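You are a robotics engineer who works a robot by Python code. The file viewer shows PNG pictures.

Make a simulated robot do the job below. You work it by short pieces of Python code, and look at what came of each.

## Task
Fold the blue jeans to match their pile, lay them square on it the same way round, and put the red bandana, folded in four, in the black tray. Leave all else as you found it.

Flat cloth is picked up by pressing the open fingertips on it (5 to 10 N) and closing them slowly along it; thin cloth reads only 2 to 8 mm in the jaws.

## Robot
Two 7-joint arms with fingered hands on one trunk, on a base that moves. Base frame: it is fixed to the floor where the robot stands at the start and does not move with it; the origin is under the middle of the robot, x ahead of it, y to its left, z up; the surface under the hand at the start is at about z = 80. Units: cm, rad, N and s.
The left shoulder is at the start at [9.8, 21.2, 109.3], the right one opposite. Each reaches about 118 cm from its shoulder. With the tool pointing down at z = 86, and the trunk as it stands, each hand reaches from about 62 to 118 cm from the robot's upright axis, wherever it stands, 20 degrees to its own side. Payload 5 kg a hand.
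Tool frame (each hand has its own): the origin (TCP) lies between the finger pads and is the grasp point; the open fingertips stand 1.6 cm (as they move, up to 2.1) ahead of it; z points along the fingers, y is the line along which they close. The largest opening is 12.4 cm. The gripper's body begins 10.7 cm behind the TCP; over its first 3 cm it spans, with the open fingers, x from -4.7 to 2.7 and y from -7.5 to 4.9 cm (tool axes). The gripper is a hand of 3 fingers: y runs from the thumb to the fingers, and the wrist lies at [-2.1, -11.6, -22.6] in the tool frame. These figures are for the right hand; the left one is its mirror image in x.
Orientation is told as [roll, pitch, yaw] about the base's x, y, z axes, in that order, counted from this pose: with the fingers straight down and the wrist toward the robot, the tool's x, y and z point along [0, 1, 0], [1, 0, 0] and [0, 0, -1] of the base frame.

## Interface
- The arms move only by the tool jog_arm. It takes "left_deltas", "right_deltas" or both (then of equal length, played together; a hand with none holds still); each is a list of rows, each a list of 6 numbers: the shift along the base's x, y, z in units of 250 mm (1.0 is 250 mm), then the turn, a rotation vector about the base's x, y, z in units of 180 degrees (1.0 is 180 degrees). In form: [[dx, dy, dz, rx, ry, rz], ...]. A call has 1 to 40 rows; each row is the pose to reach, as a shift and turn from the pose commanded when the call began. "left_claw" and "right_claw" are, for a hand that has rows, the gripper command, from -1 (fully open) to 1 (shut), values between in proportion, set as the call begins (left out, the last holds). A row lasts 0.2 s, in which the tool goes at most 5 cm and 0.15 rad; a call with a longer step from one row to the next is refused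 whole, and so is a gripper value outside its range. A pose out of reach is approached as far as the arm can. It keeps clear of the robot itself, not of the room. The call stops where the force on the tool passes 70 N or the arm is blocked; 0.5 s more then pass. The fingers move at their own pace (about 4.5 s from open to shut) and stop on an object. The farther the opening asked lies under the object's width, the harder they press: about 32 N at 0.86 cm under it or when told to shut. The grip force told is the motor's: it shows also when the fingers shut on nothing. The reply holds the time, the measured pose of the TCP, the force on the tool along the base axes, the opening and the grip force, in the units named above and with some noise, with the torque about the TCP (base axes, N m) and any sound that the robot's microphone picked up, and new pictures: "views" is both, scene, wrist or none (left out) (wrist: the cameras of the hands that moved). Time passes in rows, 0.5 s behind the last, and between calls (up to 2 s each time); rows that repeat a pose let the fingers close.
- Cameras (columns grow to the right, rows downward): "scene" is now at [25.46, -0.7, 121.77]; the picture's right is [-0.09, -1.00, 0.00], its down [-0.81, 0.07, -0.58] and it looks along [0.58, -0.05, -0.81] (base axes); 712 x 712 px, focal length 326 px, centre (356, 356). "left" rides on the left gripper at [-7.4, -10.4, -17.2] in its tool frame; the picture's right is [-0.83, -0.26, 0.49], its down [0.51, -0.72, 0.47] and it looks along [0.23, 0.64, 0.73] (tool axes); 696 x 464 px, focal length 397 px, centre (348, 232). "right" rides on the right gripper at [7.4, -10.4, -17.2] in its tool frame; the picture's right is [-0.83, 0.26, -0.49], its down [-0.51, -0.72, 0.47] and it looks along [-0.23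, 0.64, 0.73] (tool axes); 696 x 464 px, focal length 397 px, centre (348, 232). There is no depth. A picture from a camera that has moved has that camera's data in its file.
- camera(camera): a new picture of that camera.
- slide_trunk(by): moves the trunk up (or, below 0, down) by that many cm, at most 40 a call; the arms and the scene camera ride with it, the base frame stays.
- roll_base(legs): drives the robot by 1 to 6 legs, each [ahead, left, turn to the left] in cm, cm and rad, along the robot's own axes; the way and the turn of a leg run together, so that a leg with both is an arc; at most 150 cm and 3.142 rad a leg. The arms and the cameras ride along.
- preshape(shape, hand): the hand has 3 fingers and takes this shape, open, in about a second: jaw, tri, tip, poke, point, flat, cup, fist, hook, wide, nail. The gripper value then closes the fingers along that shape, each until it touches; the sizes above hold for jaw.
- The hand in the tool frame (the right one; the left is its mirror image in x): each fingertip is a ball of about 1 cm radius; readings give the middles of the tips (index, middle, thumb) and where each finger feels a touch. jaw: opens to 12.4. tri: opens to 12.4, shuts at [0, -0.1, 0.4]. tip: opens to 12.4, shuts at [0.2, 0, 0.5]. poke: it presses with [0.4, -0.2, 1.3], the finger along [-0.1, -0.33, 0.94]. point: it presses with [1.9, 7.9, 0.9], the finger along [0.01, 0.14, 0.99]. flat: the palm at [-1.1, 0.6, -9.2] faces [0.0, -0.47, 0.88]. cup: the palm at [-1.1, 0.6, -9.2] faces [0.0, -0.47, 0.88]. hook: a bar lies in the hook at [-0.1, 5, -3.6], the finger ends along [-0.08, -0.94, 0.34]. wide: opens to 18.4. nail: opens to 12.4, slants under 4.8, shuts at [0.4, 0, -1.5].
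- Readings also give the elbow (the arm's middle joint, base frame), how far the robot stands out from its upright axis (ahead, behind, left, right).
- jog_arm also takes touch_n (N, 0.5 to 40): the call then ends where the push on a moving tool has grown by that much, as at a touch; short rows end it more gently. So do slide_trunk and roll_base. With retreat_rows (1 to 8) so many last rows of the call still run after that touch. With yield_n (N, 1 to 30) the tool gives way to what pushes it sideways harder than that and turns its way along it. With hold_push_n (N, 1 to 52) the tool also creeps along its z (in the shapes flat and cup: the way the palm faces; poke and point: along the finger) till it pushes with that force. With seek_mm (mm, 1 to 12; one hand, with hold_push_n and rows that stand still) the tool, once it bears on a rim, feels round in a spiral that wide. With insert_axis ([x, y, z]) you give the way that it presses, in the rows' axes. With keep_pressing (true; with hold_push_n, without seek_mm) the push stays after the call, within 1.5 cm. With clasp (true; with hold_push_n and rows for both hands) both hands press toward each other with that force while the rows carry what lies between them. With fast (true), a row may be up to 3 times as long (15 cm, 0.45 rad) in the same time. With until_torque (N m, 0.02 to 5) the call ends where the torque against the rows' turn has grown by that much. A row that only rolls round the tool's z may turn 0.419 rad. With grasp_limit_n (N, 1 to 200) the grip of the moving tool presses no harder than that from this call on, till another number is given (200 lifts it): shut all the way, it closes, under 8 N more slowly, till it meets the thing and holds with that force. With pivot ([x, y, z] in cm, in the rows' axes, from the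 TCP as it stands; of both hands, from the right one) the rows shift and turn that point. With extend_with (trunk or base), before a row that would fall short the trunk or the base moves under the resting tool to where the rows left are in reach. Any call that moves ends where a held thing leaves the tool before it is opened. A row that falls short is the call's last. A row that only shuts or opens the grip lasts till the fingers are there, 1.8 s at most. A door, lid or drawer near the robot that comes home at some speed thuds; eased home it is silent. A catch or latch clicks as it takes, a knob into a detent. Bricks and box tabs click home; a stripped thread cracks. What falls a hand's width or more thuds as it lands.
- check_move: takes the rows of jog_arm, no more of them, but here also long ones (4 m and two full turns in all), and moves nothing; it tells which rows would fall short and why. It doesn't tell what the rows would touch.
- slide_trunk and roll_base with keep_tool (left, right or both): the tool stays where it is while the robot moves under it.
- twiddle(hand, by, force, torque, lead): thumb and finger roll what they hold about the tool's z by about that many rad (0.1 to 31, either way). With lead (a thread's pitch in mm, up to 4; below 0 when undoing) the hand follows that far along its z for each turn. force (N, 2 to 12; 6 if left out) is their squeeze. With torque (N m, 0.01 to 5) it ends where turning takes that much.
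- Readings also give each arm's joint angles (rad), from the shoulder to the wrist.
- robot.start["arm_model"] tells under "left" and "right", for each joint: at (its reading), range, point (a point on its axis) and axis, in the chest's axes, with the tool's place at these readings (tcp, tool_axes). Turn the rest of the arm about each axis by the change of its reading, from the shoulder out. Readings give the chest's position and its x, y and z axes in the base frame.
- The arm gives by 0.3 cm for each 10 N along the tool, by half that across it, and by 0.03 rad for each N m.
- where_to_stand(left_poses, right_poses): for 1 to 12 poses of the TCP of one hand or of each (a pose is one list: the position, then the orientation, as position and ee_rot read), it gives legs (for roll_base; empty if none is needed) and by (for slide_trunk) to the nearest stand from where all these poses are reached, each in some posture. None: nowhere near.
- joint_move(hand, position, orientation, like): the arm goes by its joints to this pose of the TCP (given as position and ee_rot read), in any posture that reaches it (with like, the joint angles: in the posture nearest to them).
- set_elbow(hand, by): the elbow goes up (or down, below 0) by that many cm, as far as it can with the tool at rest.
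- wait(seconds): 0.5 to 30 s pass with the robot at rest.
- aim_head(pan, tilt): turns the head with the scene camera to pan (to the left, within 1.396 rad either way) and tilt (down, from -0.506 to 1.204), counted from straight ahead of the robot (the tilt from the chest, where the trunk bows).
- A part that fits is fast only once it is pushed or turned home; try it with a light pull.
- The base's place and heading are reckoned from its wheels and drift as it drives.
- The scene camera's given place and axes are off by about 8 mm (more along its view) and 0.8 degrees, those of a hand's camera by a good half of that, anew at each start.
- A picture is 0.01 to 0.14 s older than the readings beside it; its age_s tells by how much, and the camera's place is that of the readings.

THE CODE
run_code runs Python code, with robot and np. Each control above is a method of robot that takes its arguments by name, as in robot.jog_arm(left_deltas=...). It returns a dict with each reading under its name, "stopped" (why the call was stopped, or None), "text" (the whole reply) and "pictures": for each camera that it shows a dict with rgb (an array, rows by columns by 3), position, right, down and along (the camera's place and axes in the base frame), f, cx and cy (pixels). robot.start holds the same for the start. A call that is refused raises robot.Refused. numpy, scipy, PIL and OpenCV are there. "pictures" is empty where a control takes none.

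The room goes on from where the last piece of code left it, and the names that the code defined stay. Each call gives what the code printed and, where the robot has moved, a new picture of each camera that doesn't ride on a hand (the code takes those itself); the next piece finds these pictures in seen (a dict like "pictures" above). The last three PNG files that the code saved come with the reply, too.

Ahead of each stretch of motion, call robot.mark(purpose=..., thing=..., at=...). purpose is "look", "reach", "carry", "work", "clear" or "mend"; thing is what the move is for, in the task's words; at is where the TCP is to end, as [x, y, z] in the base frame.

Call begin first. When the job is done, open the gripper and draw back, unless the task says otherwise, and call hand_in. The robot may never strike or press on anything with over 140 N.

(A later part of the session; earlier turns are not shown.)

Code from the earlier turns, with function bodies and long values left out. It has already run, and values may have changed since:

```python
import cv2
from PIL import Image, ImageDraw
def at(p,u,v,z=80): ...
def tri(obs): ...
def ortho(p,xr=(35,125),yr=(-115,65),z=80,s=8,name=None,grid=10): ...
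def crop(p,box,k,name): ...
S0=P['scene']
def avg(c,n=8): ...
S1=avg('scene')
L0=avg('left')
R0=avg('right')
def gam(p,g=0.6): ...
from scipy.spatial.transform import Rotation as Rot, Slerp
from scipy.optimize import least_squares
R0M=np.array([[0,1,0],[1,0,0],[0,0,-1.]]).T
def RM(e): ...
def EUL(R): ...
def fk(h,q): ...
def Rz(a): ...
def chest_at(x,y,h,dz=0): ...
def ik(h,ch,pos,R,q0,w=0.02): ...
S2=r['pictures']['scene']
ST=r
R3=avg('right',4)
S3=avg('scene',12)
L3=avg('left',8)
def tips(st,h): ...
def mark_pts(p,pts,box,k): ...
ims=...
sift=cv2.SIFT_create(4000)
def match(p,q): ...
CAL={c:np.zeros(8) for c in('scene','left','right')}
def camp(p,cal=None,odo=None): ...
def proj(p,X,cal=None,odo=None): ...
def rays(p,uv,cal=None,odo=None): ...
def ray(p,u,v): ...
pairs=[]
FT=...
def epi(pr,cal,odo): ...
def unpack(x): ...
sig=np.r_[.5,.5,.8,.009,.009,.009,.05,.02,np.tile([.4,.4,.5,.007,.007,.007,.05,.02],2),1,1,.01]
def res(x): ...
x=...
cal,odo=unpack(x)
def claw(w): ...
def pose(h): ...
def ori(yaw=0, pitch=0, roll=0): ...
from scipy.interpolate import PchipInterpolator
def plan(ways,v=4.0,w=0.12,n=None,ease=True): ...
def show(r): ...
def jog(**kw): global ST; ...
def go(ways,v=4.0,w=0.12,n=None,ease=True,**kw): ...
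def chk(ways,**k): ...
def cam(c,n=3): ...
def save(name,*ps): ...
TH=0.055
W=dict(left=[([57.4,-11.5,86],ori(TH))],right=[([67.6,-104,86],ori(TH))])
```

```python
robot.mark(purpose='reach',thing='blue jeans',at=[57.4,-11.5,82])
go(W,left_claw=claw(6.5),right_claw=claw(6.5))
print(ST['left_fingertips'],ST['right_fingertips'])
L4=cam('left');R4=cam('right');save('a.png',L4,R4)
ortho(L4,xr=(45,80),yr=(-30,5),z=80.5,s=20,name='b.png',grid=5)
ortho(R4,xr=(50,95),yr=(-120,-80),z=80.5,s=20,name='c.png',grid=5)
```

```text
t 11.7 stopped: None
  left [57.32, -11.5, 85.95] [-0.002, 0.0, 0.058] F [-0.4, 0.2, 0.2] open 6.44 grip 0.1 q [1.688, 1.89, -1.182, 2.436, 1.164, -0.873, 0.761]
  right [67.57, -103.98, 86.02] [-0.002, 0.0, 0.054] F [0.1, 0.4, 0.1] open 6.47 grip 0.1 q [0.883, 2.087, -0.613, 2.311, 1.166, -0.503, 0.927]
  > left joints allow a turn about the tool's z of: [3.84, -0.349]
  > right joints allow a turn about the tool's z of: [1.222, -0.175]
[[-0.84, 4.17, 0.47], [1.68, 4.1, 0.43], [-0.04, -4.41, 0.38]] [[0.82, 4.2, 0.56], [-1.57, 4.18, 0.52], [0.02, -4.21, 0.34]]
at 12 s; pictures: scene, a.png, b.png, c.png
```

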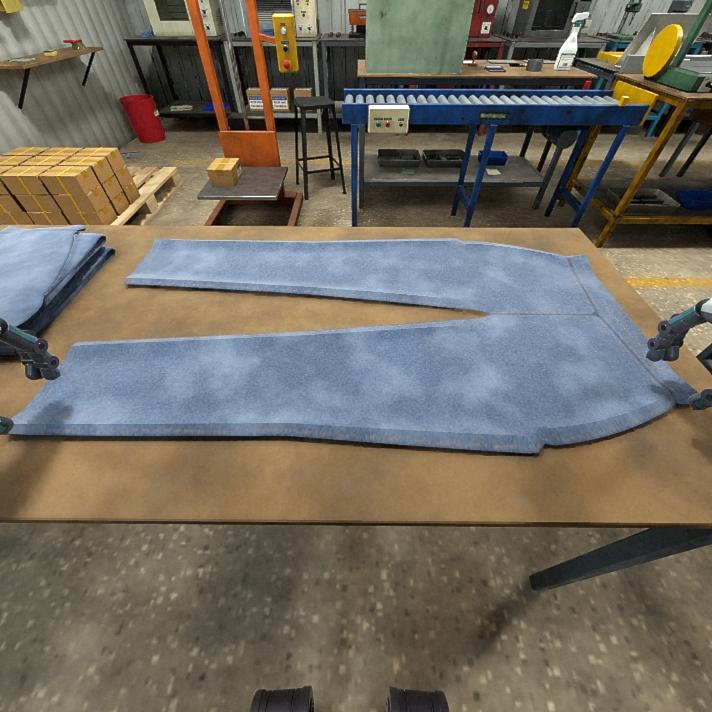

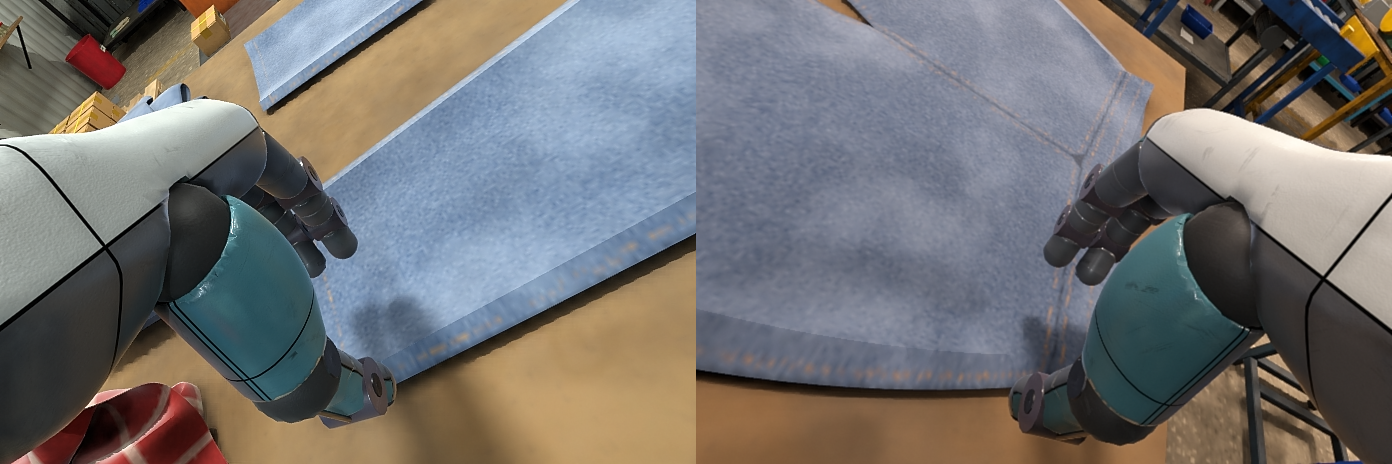

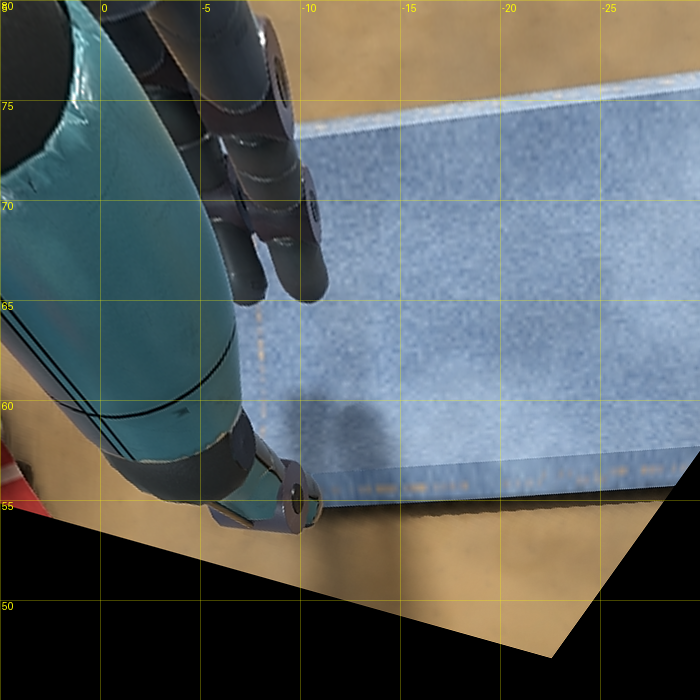

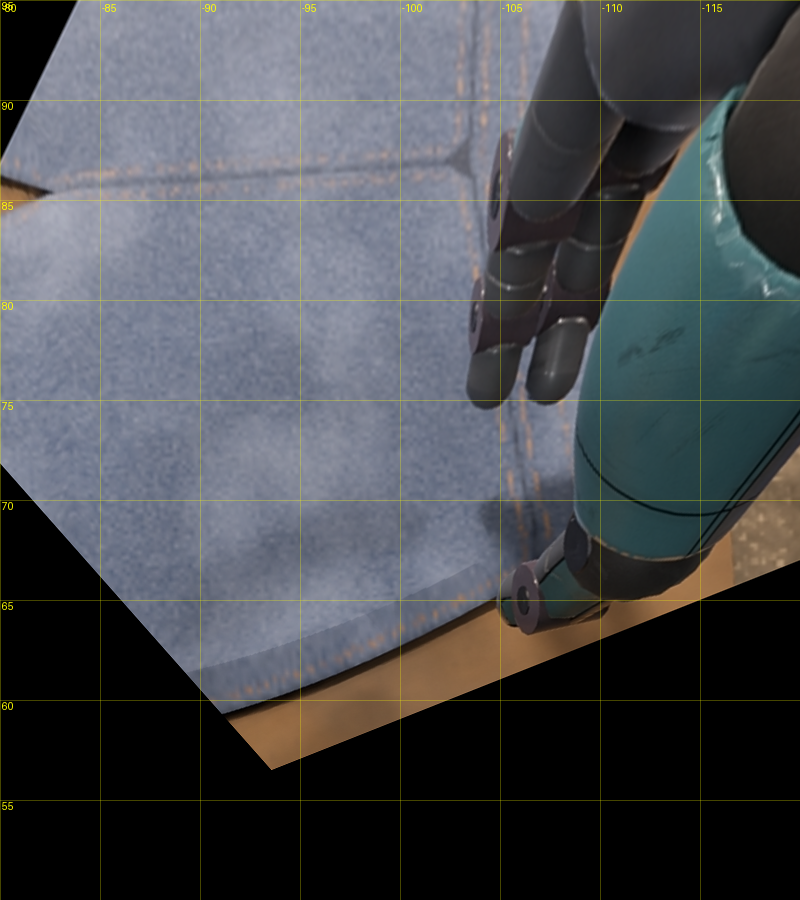

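```python
S4=cam('scene',6)
robot.mark(purpose='reach',thing='blue jeans',at=[57.6,-11.5,81.3])
go(dict(left=[([57.6,-11.5,82.4],ori(TH))],right=[([67.8,-104,82.4],ori(TH))]),v=1.5)
Z=[[0]*6]
r=jog(left_deltas=Z*8,right_deltas=Z*8,hold_push_n=8)
print(ST['left_fingertips'],ST['right_fingertips'])
save('a.png',cam('left'),cam('right'))
```

```text
t 13.0 stopped: None
  left [57.66, -11.5, 82.47] [-0.002, 0.0, 0.058] F [-0.7, -0.2, 0.5] open 6.44 grip 0.0 q [1.649, 1.864, -1.239, 2.426, 1.054, -0.824, 0.819]
  right [67.82, -104.01, 82.4] [-0.003, 0.002, 0.052] F [-0.2, 0.3, 0.0] open 6.47 grip 0.1 q [0.878, 2.005, -0.649, 2.3, 1.038, -0.536, 0.986]
  > left joints allow a turn about the tool's z of: [3.84, -1.396]
  > right joints allow a turn about the tool's z of: [1.396, -0.175]
t 14.9 stopped: None
  left [57.68, -11.47, 81.45] [0.0, -0.011, 0.049] F [-1.3, 0.3, 9.1] open 6.47 grip 0.1 q [1.635, 1.861, -1.262, 2.423, 1.009, -0.794, 0.836]
  right [67.91, -104.04, 81.54] [0.002, -0.014, 0.054] F [-0.4, 0.3, 7.8] open 6.38 grip 0.1 q [0.89, 1.983, -0.675, 2.297, 0.988, -0.531, 1.012]
  > left_touch: [-, -, [-0.61, -4.88, 1.63]]
  > left joints allow a turn about the tool's z of: [3.84, -1.396]
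  > right joints allow a turn about the tool's z of: [1.396, -0.175]
[[-0.89, 4.16, 0.54], [1.54, 4.24, 0.44], [-0.02, -4.38, 0.26]] [[0.8, 4.1, 0.51], [-1.57, 4.18, 0.52], [0.02, -4.21, 0.34]]
at 15 s; pictures: scene, a.png
```

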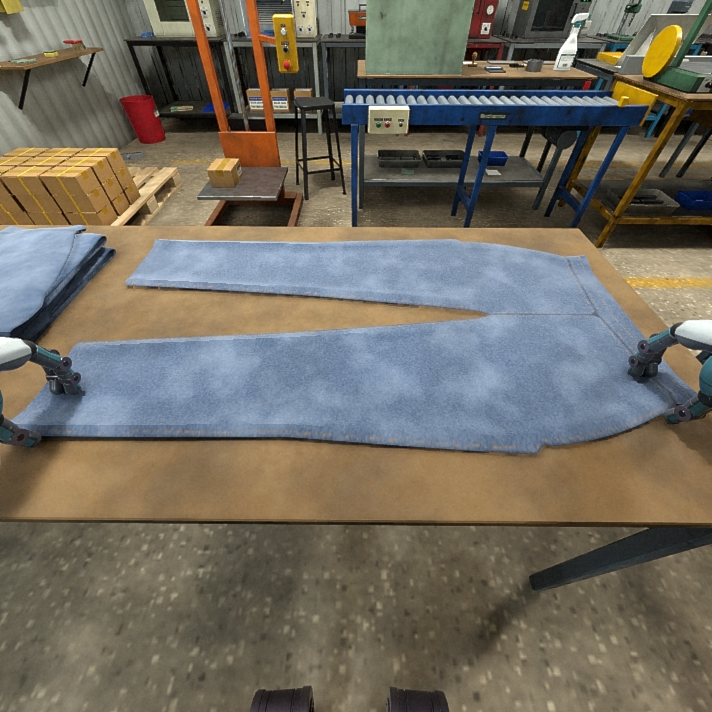

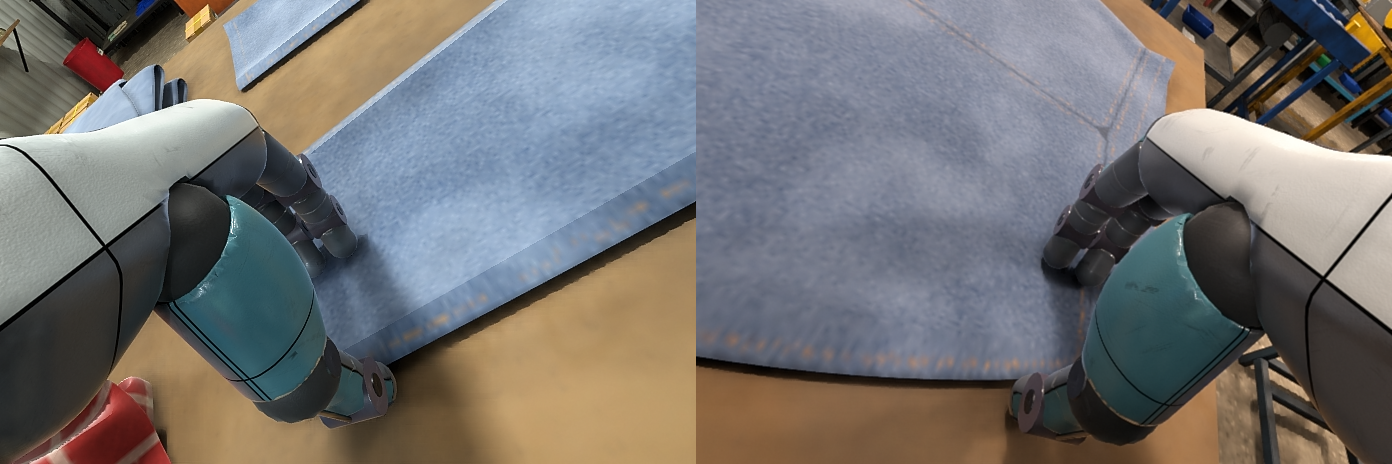

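```python
robot.mark(purpose='work',thing='blue jeans',at=[57.7,-11.5,81.4])
r=jog(left_deltas=Z*12,right_deltas=Z*12,hold_push_n=8,left_claw=1,right_claw=1)
print(ST['left_fingertips'],ST['right_fingertips'])
save('a.png',cam('left'),cam('right'))
```

```text
t 21.1 stopped: None
  left [57.73, -11.59, 81.39] [-0.002, -0.009, 0.047] F [-0.2, -1.0, 8.6] open 0.67 grip 32.1 q [1.634, 1.857, -1.258, 2.423, 1.012, -0.796, 0.834]
  right [67.95, -103.97, 81.56] [0.005, -0.012, 0.058] F [2.2, 2.7, 7.4] open 1.22 grip 32.5 q [0.887, 1.984, -0.672, 2.295, 0.998, -0.524, 1.004]
  > left joints allow a turn about the tool's z of: [3.84, -1.396]
  > right joints allow a turn about the tool's z of: [1.396, -0.175]
[[-0.77, 1.78, 0.35], [1.65, 1.4, 0.31], [-0.15, -0.16, 0.2]] [[0.84, 2.27, 0.39], [-1.56, 2.58, 0.46], [0.16, 0.51, -0.01]]
at 21 s; pictures: scene, a.png
```

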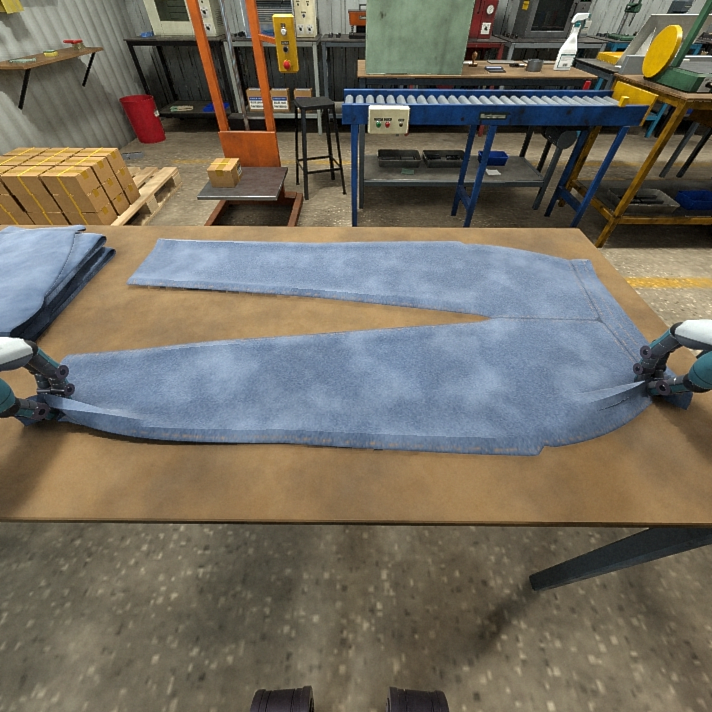

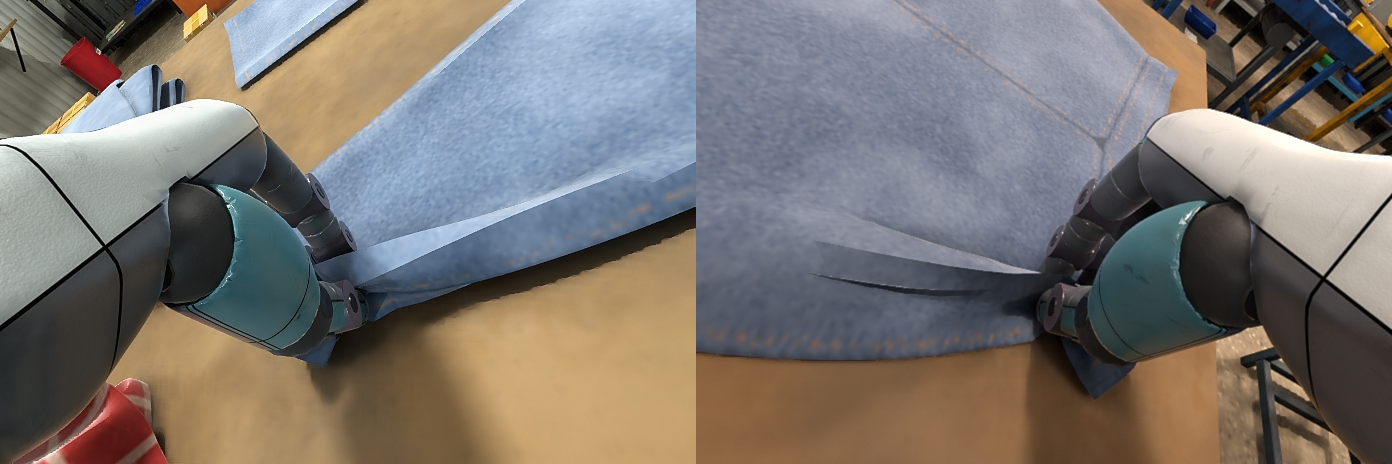

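```python
S5=cam('scene',4)
ortho(S4,name='a.png',yr=(-120,5),xr=(45,120),z=80.3,s=11,grid=5)
ortho(S5,name='b.png',yr=(-120,5),xr=(45,120),z=80.3,s=11,grid=5)
```

```text
at 21 s; pictures: a.png, b.png
```

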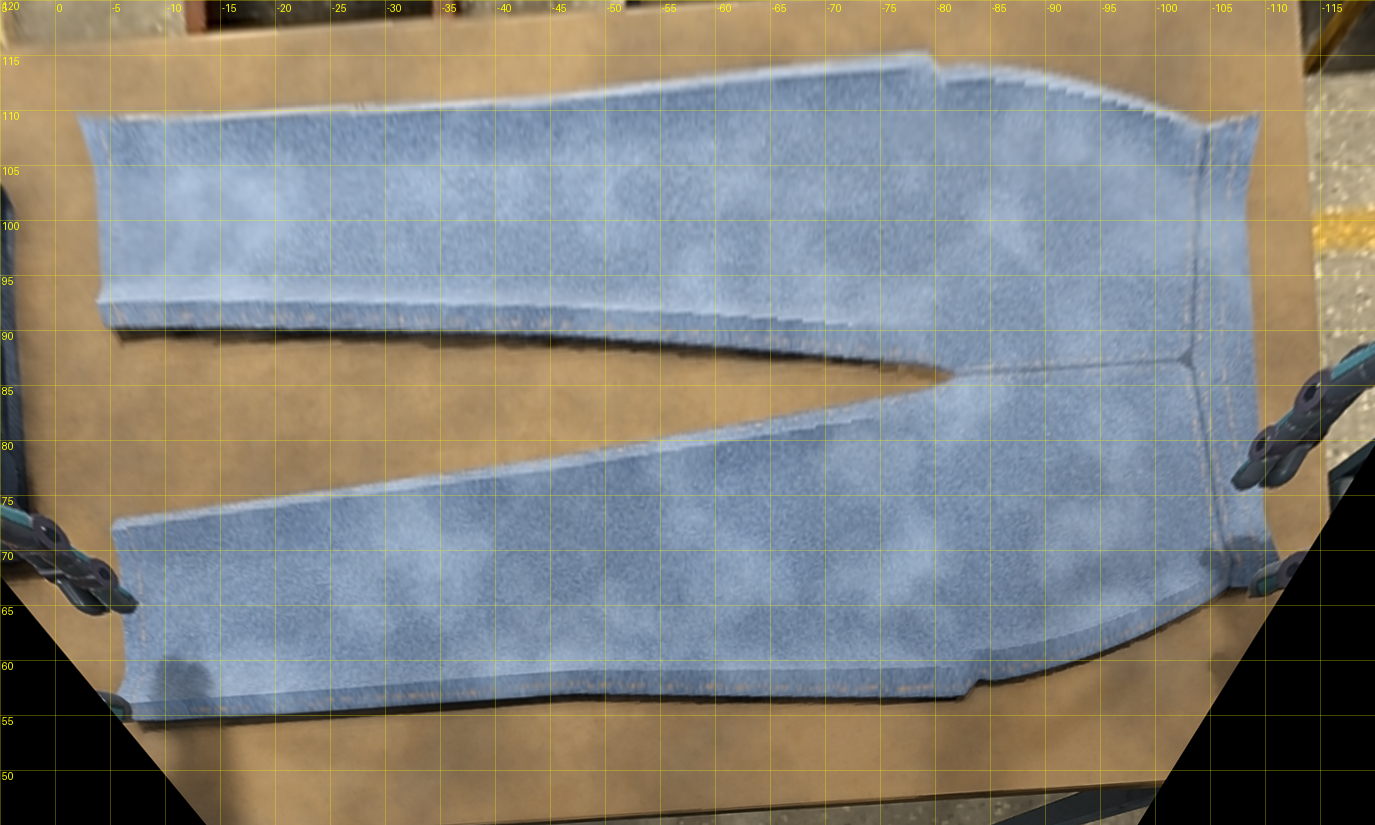

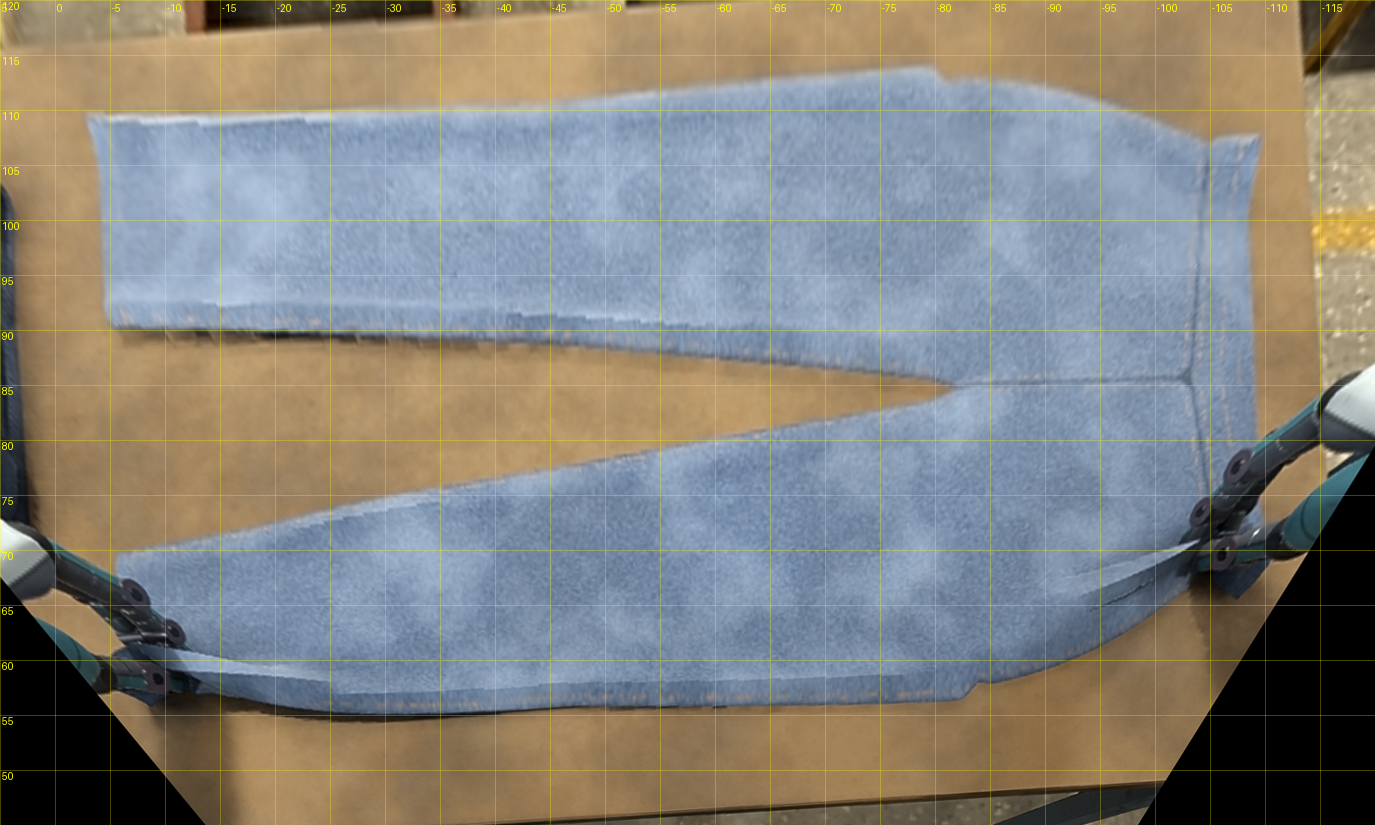

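```python
La=[(57.7,0),(60,6),(67,13),(75,16.5),(82,17),(89.5,13.7),(95.5,11),(100,6.5),(102.3,2.2)]
Ra=[(68,0),(69.3,5),(73.5,10.5),(79,13.7),(84.2,14.5),(89,13.5),(93.5,11),(97.5,7),(99.3,2.2)]
pit=[0,0,0,0.03,0.1,0.17,0.24,0.3,0.35]
LW=[([x,-11.6+(x-57.7)/44.6*2.4,81.4+z],ori(TH,p)) for (x,z),p in zip(La,pit)]
RW=[([x,-104+(x-68)/31.3*1.7,81.5+z],ori(TH,p)) for (x,z),p in zip(Ra,pit)]
t=robot.check_move(**plan(dict(left=LW[1:],right=RW[1:]),v=3))['text'];print(t)
if t.startswith('every row'):
    robot.mark(purpose='work',thing='blue jeans',at=LW[-1][0])
    go(dict(left=LW[1:6],right=RW[1:6]),v=2.6)
    save('a.png',cam('left'),cam('right'))
```

```text
every row is in reach
left fingertips at the last pose, as now bent (base frame): [[103.9, -9.8, 82.4], [103.3, -7.4, 82.5], [102.1, -9.2, 83.1]]
right fingertips at the last pose, as now bent (base frame): [[101.1, -101.4, 82.1], [101.5, -103.8, 82.0], [99.6, -102.1, 83.1]]
t 25.6 stopped: None
  left [89.53, -9.83, 94.72] [0.004, 0.182, 0.056] F [-0.3, -3.3, -1.4] open 0.61 grip 32.1 q [1.92, 1.044, -0.965, 1.557, 1.227, -1.506, 0.403]
  right [88.93, -102.78, 94.44] [-0.002, 0.182, 0.051] F [0.1, 4.2, -1.3] open 0.99 grip 32.2 q [0.11, 2.204, 0.265, 1.703, 1.908, -0.766, 0.407]
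  > left joints allow a turn about the tool's z of: [1.745, -2.443]
  > right joints allow a turn about the tool's z of: [2.618, -2.443]
at 27 s; pictures: scene, a.png
```

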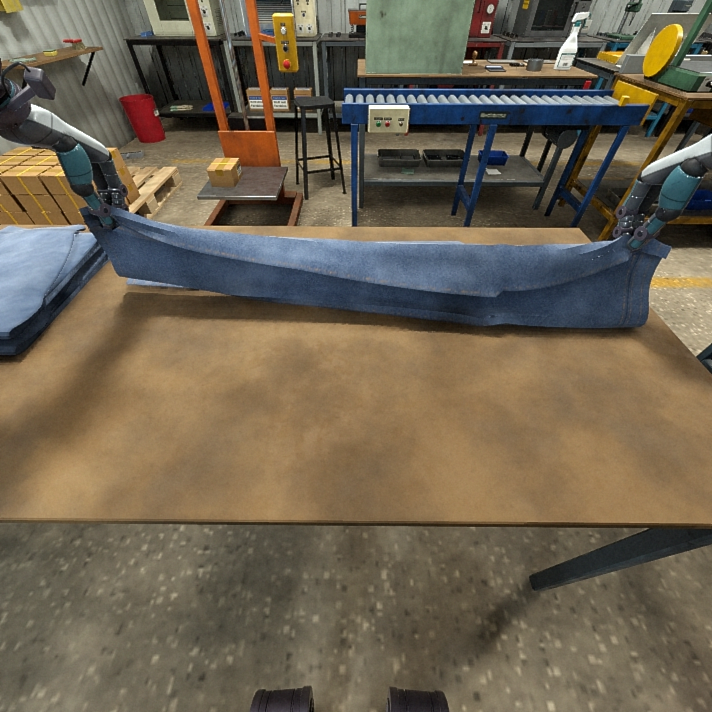

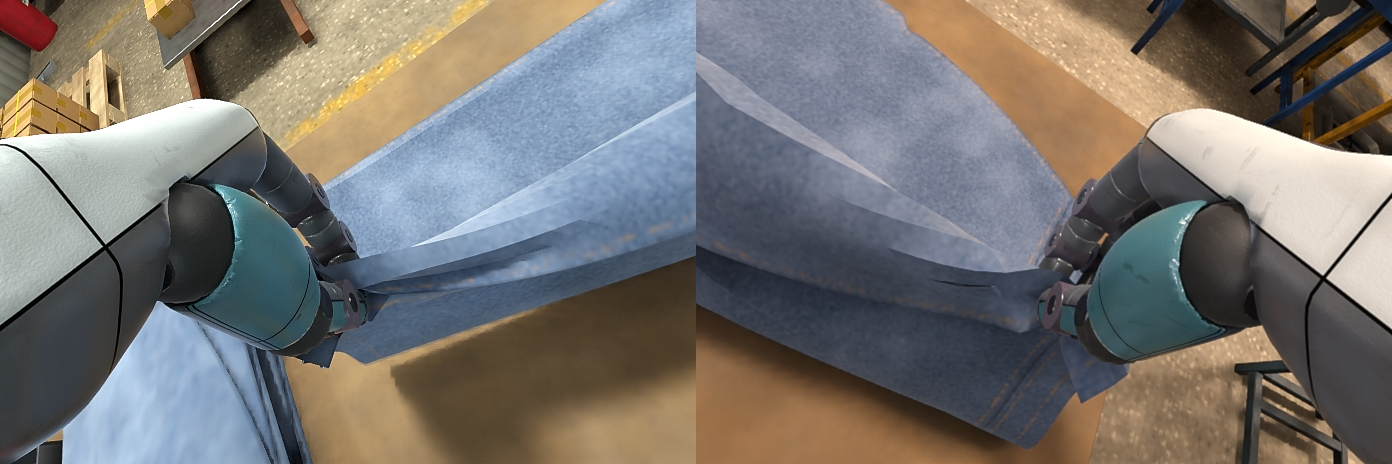

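```python
LW2=[(np.array(p)+[0,-0.25,0],R) for p,R in LW[6:]]; RW2=[(np.array(p)+[0,0.1,0],R) for p,R in RW[6:]]
go(dict(left=LW2,right=RW2),v=2.2)
L6=cam('left');R6=cam('right');save('a.png',L6,R6)
S6=cam('scene',4);ortho(S6,name='b.png',yr=(-120,5),xr=(65,125),z=80.8,s=11,grid=5)
```

```text
t 29.6 stopped: None
  left [102.23, -9.42, 83.66] [0.002, 0.346, 0.056] F [-0.9, -1.7, 0.1] open 0.61 grip 31.6 q [1.965, 0.688, -1.051, 0.916, 1.157, -1.452, 0.138]
  right [99.27, -102.28, 83.73] [0.002, 0.345, 0.061] F [-0.4, 1.0, -0.1] open 0.99 grip 32.1 q [-0.387, 2.379, 0.497, 1.255, 2.162, -0.836, 0.157]
  > left joints allow a turn about the tool's z of: [0.698, -1.571]
  > right joints allow a turn about the tool's z of: [1.745, -1.222]
at 30 s; pictures: scene, a.png, b.png
```

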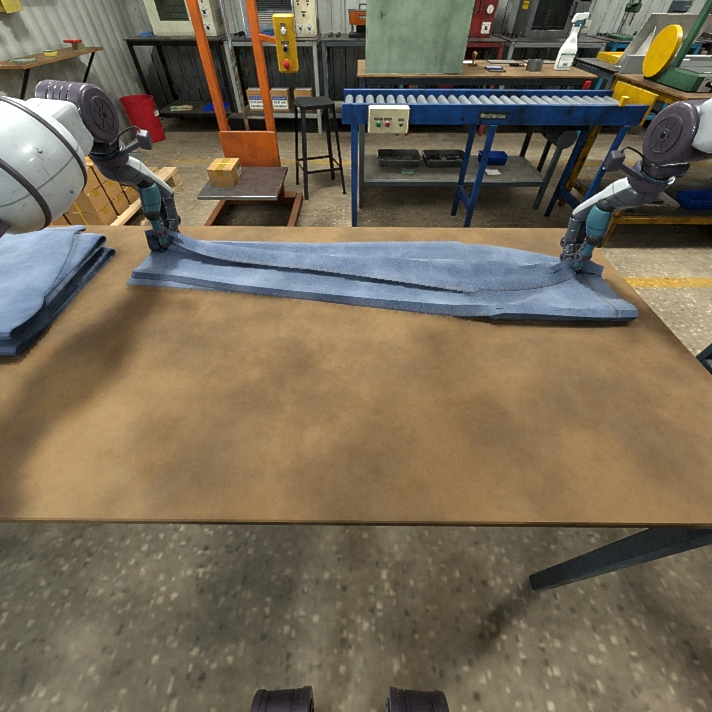

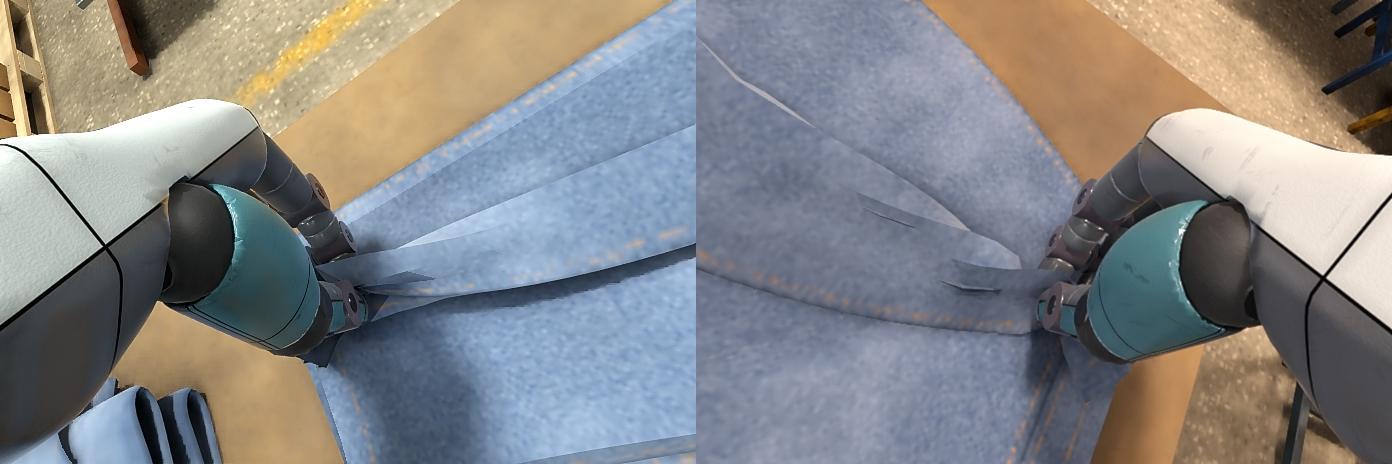

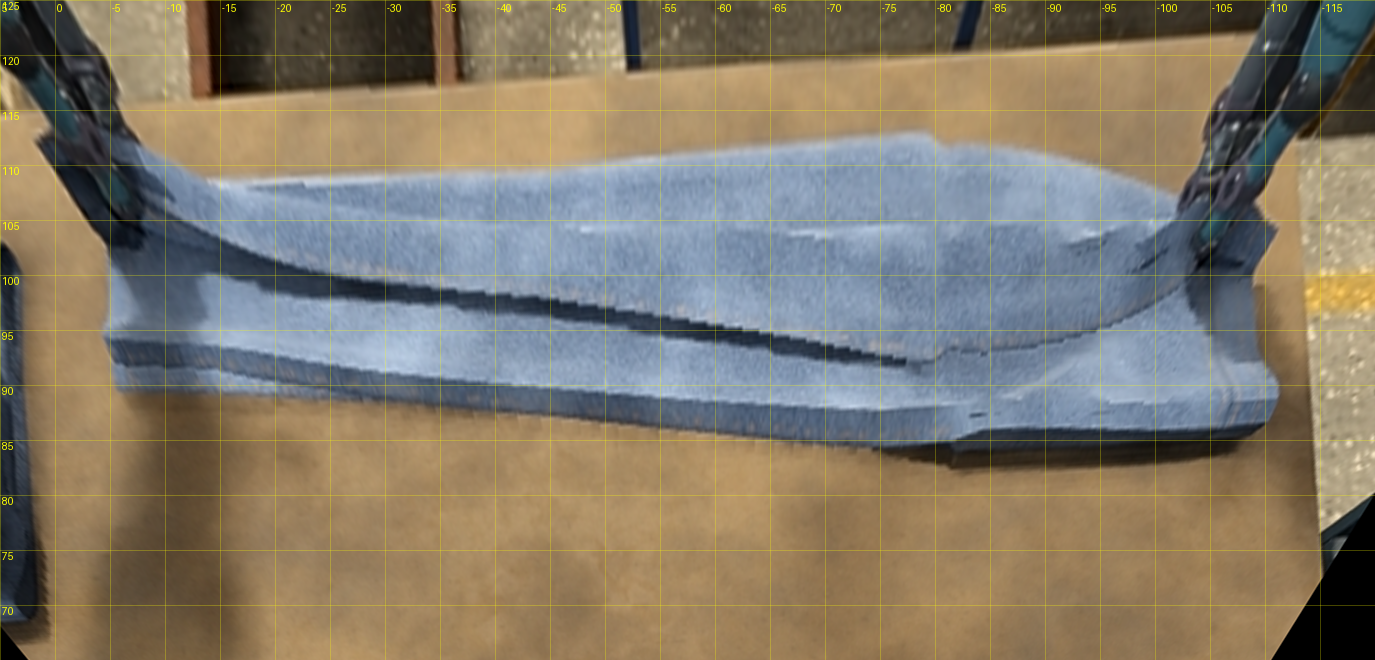

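```python
robot.mark(purpose='clear',thing='blue jeans',at=[109,-9,87])
go(dict(left=[([103.2,-9.4,83.7],ori(TH,0.15)),([106,-9.3,83.8],ori(TH,0.03)),([109,-9.2,84.6],ori(TH,0))],
        right=[([100.2,-102.3,83.7],ori(TH,0.15)),([103,-102.2,83.8],ori(TH,0.03)),([106,-102,84.6],ori(TH,0))]),v=0.9,w=0.04,left_claw=claw(4.5),right_claw=claw(4.5))
L6=cam('left');R6=cam('right');save('a.png',L6,R6)
S6=cam('scene',4);ortho(S6,name='b.png',yr=(-120,5),xr=(65,125),z=80.8,s=11,grid=5)
```

```text
t 33.1 stopped: None
  left [108.98, -9.18, 84.66] [-0.002, 0.005, 0.052] F [-0.5, -0.4, 0.2] open 4.55 grip 0.0 q [1.908, 0.717, -1.0, 0.993, 1.073, -1.126, 0.18]
  right [105.98, -102.08, 84.66] [-0.004, 0.004, 0.051] F [-0.2, -0.1, -0.2] open 4.64 grip 0.1 q [-0.37, 2.361, 0.464, 1.312, 1.981, -0.466, 0.323]
  > left joints allow a turn about the tool's z of: [0.698, -1.571]
  > right joints allow a turn about the tool's z of: [1.92, -1.396]
at 33 s; pictures: scene, a.png, b.png
```

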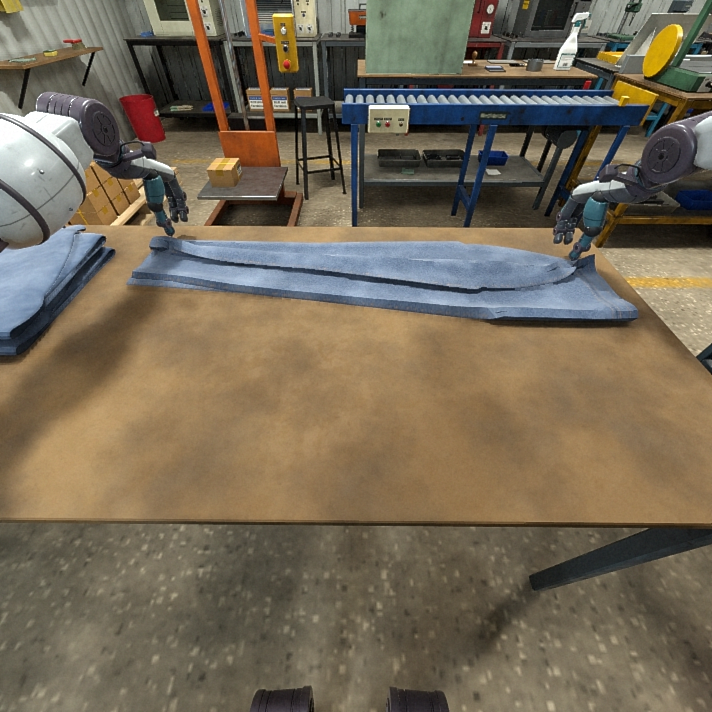

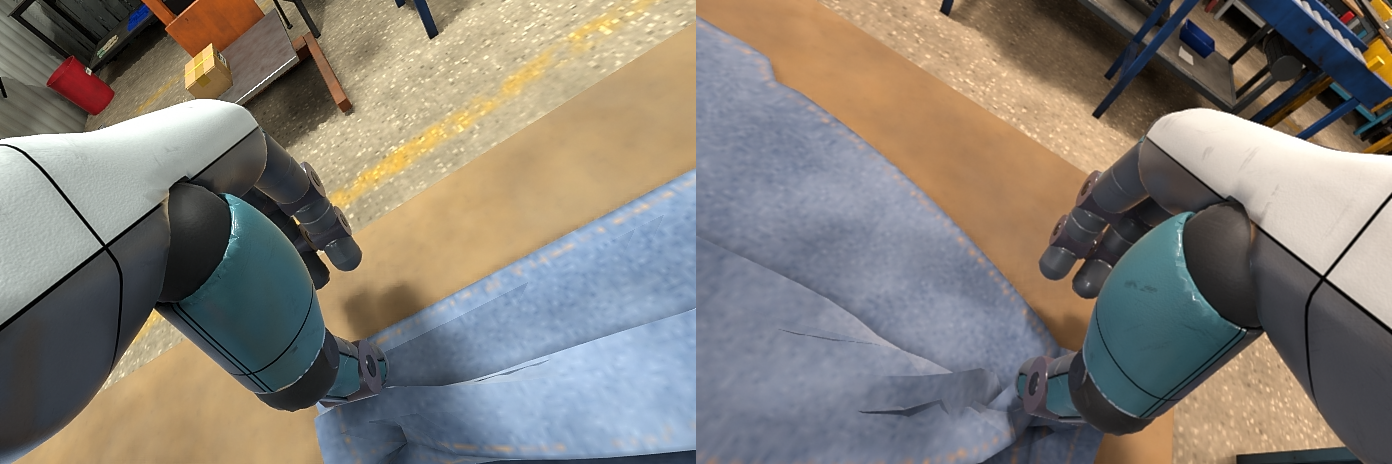

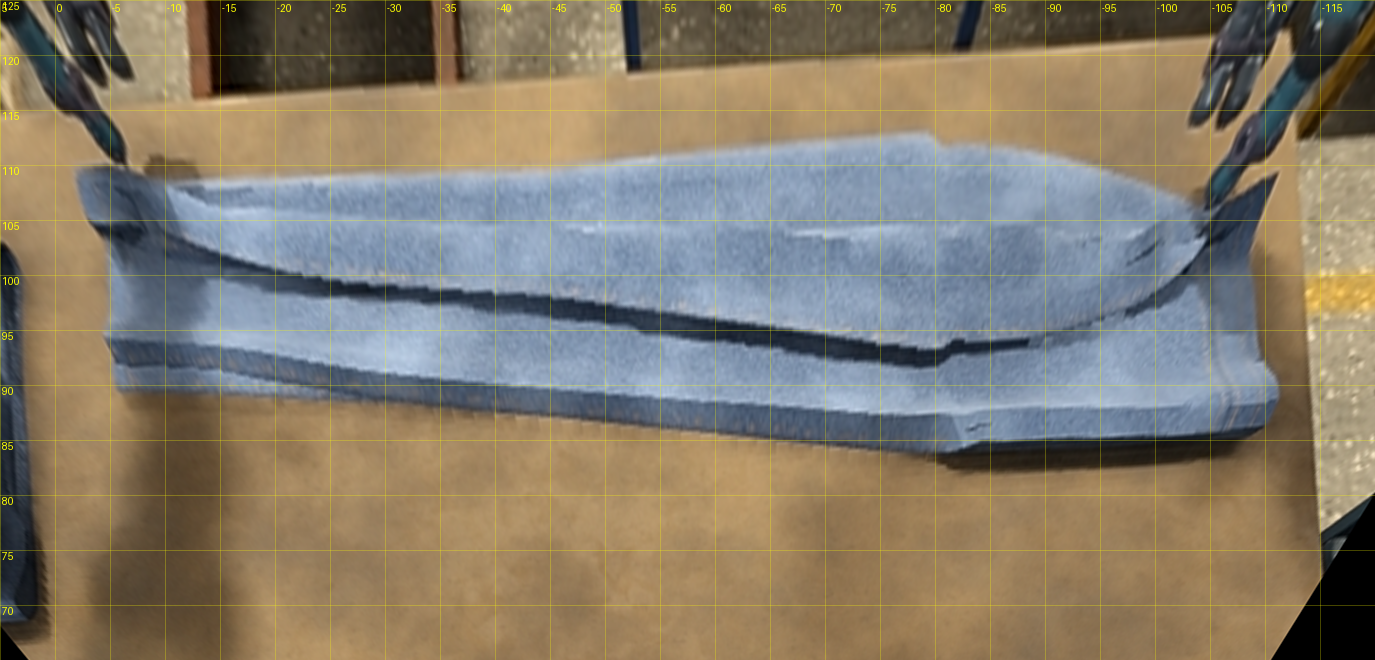

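```python
W=dict(left=[([107.5,-11,89],ori(TH,-0.1)),([94,-24,88.5],ori(TH,-0.6))],right=[([104.5,-100,90],ori(TH,-0.1)),([89,-76,88.5],ori(TH,-0.6))])
t=robot.check_move(**plan(dict(left=W['left']+[([99,-24,84],ori(TH,-0.6))],right=W['right']+[([95,-76,84],ori(TH,-0.6))])))['text'];print(t)
if t.startswith('every row'):
    robot.mark(purpose='mend',thing='blue jeans',at=[94,-24,88.5])
    go(W)
    L7=cam('left');R7=cam('right');save('a.png',L7,R7)
    S7=cam('scene',4)
    crop(S6,(110,220,400,330),5,'b.png');crop(S6,(380,220,670,340),5,'c.png')
```

```text
every row is in reach
left fingertips at the last pose, as now bent (base frame): [[102.0, -24.6, 85.3], [101.8, -22.2, 85.3], [96.4, -24.2, 81.7]]
right fingertips at the last pose, as now bent (base frame): [[97.9, -75.0, 85.4], [98.1, -77.4, 85.5], [92.4, -76.1, 81.8]]
t 36.2 stopped: None
  left [93.96, -24.07, 88.43] [-0.005, -0.608, 0.066] F [-0.4, -0.3, 0.5] open 4.55 grip 0.0 q [1.478, 1.054, -0.885, 2.011, 0.258, -0.935, 1.093]
  right [89.06, -75.98, 88.57] [0.002, -0.6, 0.053] F [0.1, 0.2, -0.2] open 4.64 grip 0.1 q [-0.483, 2.176, 0.799, 2.25, 0.122, -1.107, 1.93]
  > left joints allow a turn about the tool's z of: [4.014, -1.396]
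  > right joints allow a turn about the tool's z of: [1.571, -5.934]
at 36 s; pictures: scene, a.png, b.png, c.png
```

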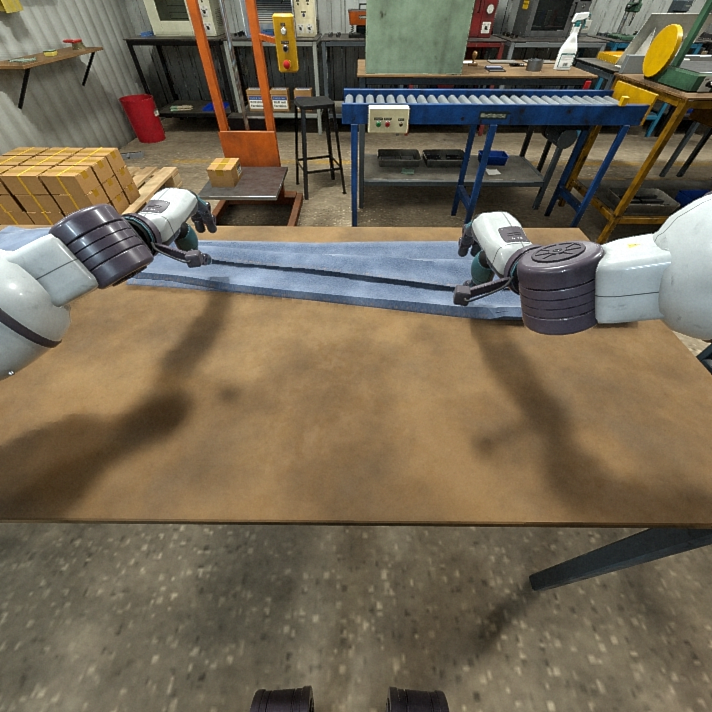

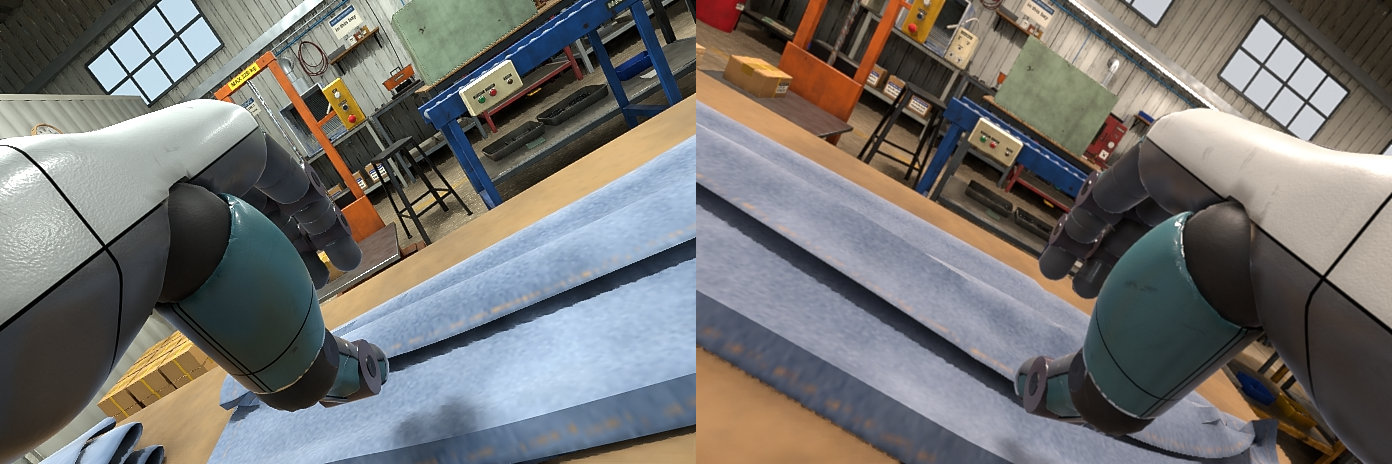

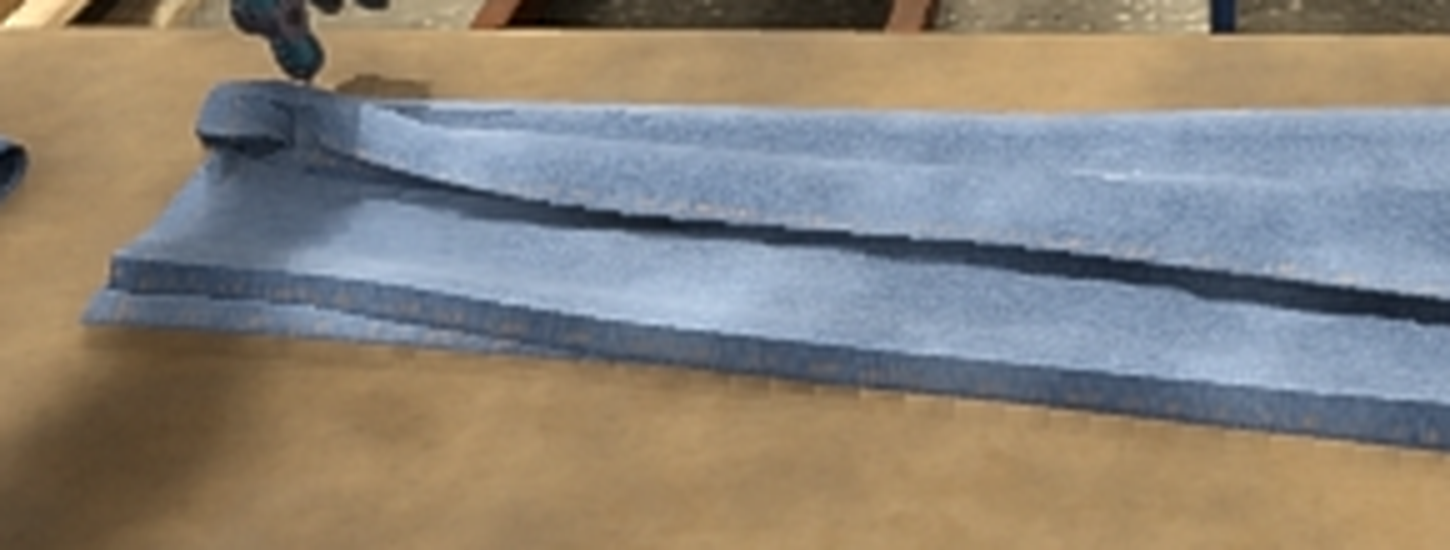

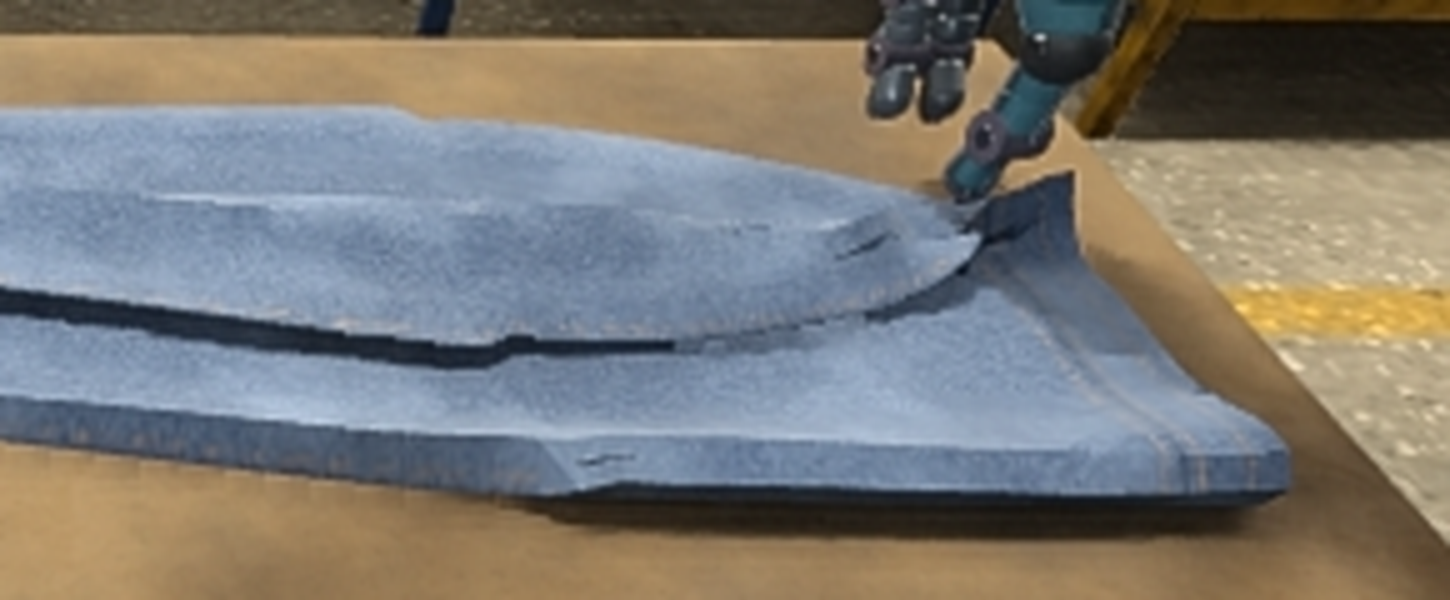

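```python
def curve3d(p,pts,q,poly,zs=np.arange(79,90,.05)):
    poly=np.array(poly,float); dense=np.vstack([np.linspace(a,b,60) for a,b in zip(poly[:-1],poly[1:])])
    for u,v in pts:
        X=np.array([at(p,u,v,z) for z in zs]); uv=proj(q,X)
        d=np.linalg.norm(uv[:,None]-dense[None],axis=2).min(1); i=d.argmin(); print((u,v),X[i],round(d[i],1))
e=[(110+a/5-.4,220+b/5-.4) for a,b in[(400,172),(500,195),(700,213),(1000,243),(1300,277)]]+[(380+a/5-.4,220+b/5-.4) for a,b in[(0,287),(300,326),(480,345),(520,336),(670,341),(860,315)]]
sh=[(110+a/5-.4,220+b/5-.4) for a,b in[(500,220),(700,236),(1000,268),(1300,310)]]+[(380+a/5-.4,220+b/5-.4) for a,b in[(0,316),(300,352),(480,366)]]
curve3d(L7,[(400,355),(550,296),(690,240)],S6,e);curve3d(R7,[(4,185),(150,280),(300,371)],S6,e)
print();curve3d(L7,[(410,363),(550,312),(690,259)],S6,sh);curve3d(R7,[(4,203),(150,300),(300,391)],S6,sh)
crop(L7,(350,180,696,464),3,'a.png');crop(R7,(0,160,346,444),3,'b.png')
```

```text
(400, 355) [101.99 -21.88  79.4 ] 0.9
(550, 296) [101.41 -33.89  79.  ] 1.1
(690, 240) [100.39 -42.43  79.2 ] 0.9
(4, 185) [ 99.   -51.89  79.15] 1.8
(150, 280) [ 97.37 -64.08  79.  ] 1.7
(300, 371) [ 96.13 -77.    79.  ] 0.4

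(410, 363) [100.49 -22.77  79.4 ] 0.5
(550, 312) [ 93.23 -33.17  83.85] 0.0
(690, 259) [ 95.16 -40.06  81.95] 0.1
(4, 203) [ 80.79 -63.19  89.95] 0.0
(150, 300) [ 80.09 -67.71  89.9 ] 0.7
(300, 391) [ 79.55 -72.39  89.95] 1.0
at 36 s; pictures: a.png, b.png
```

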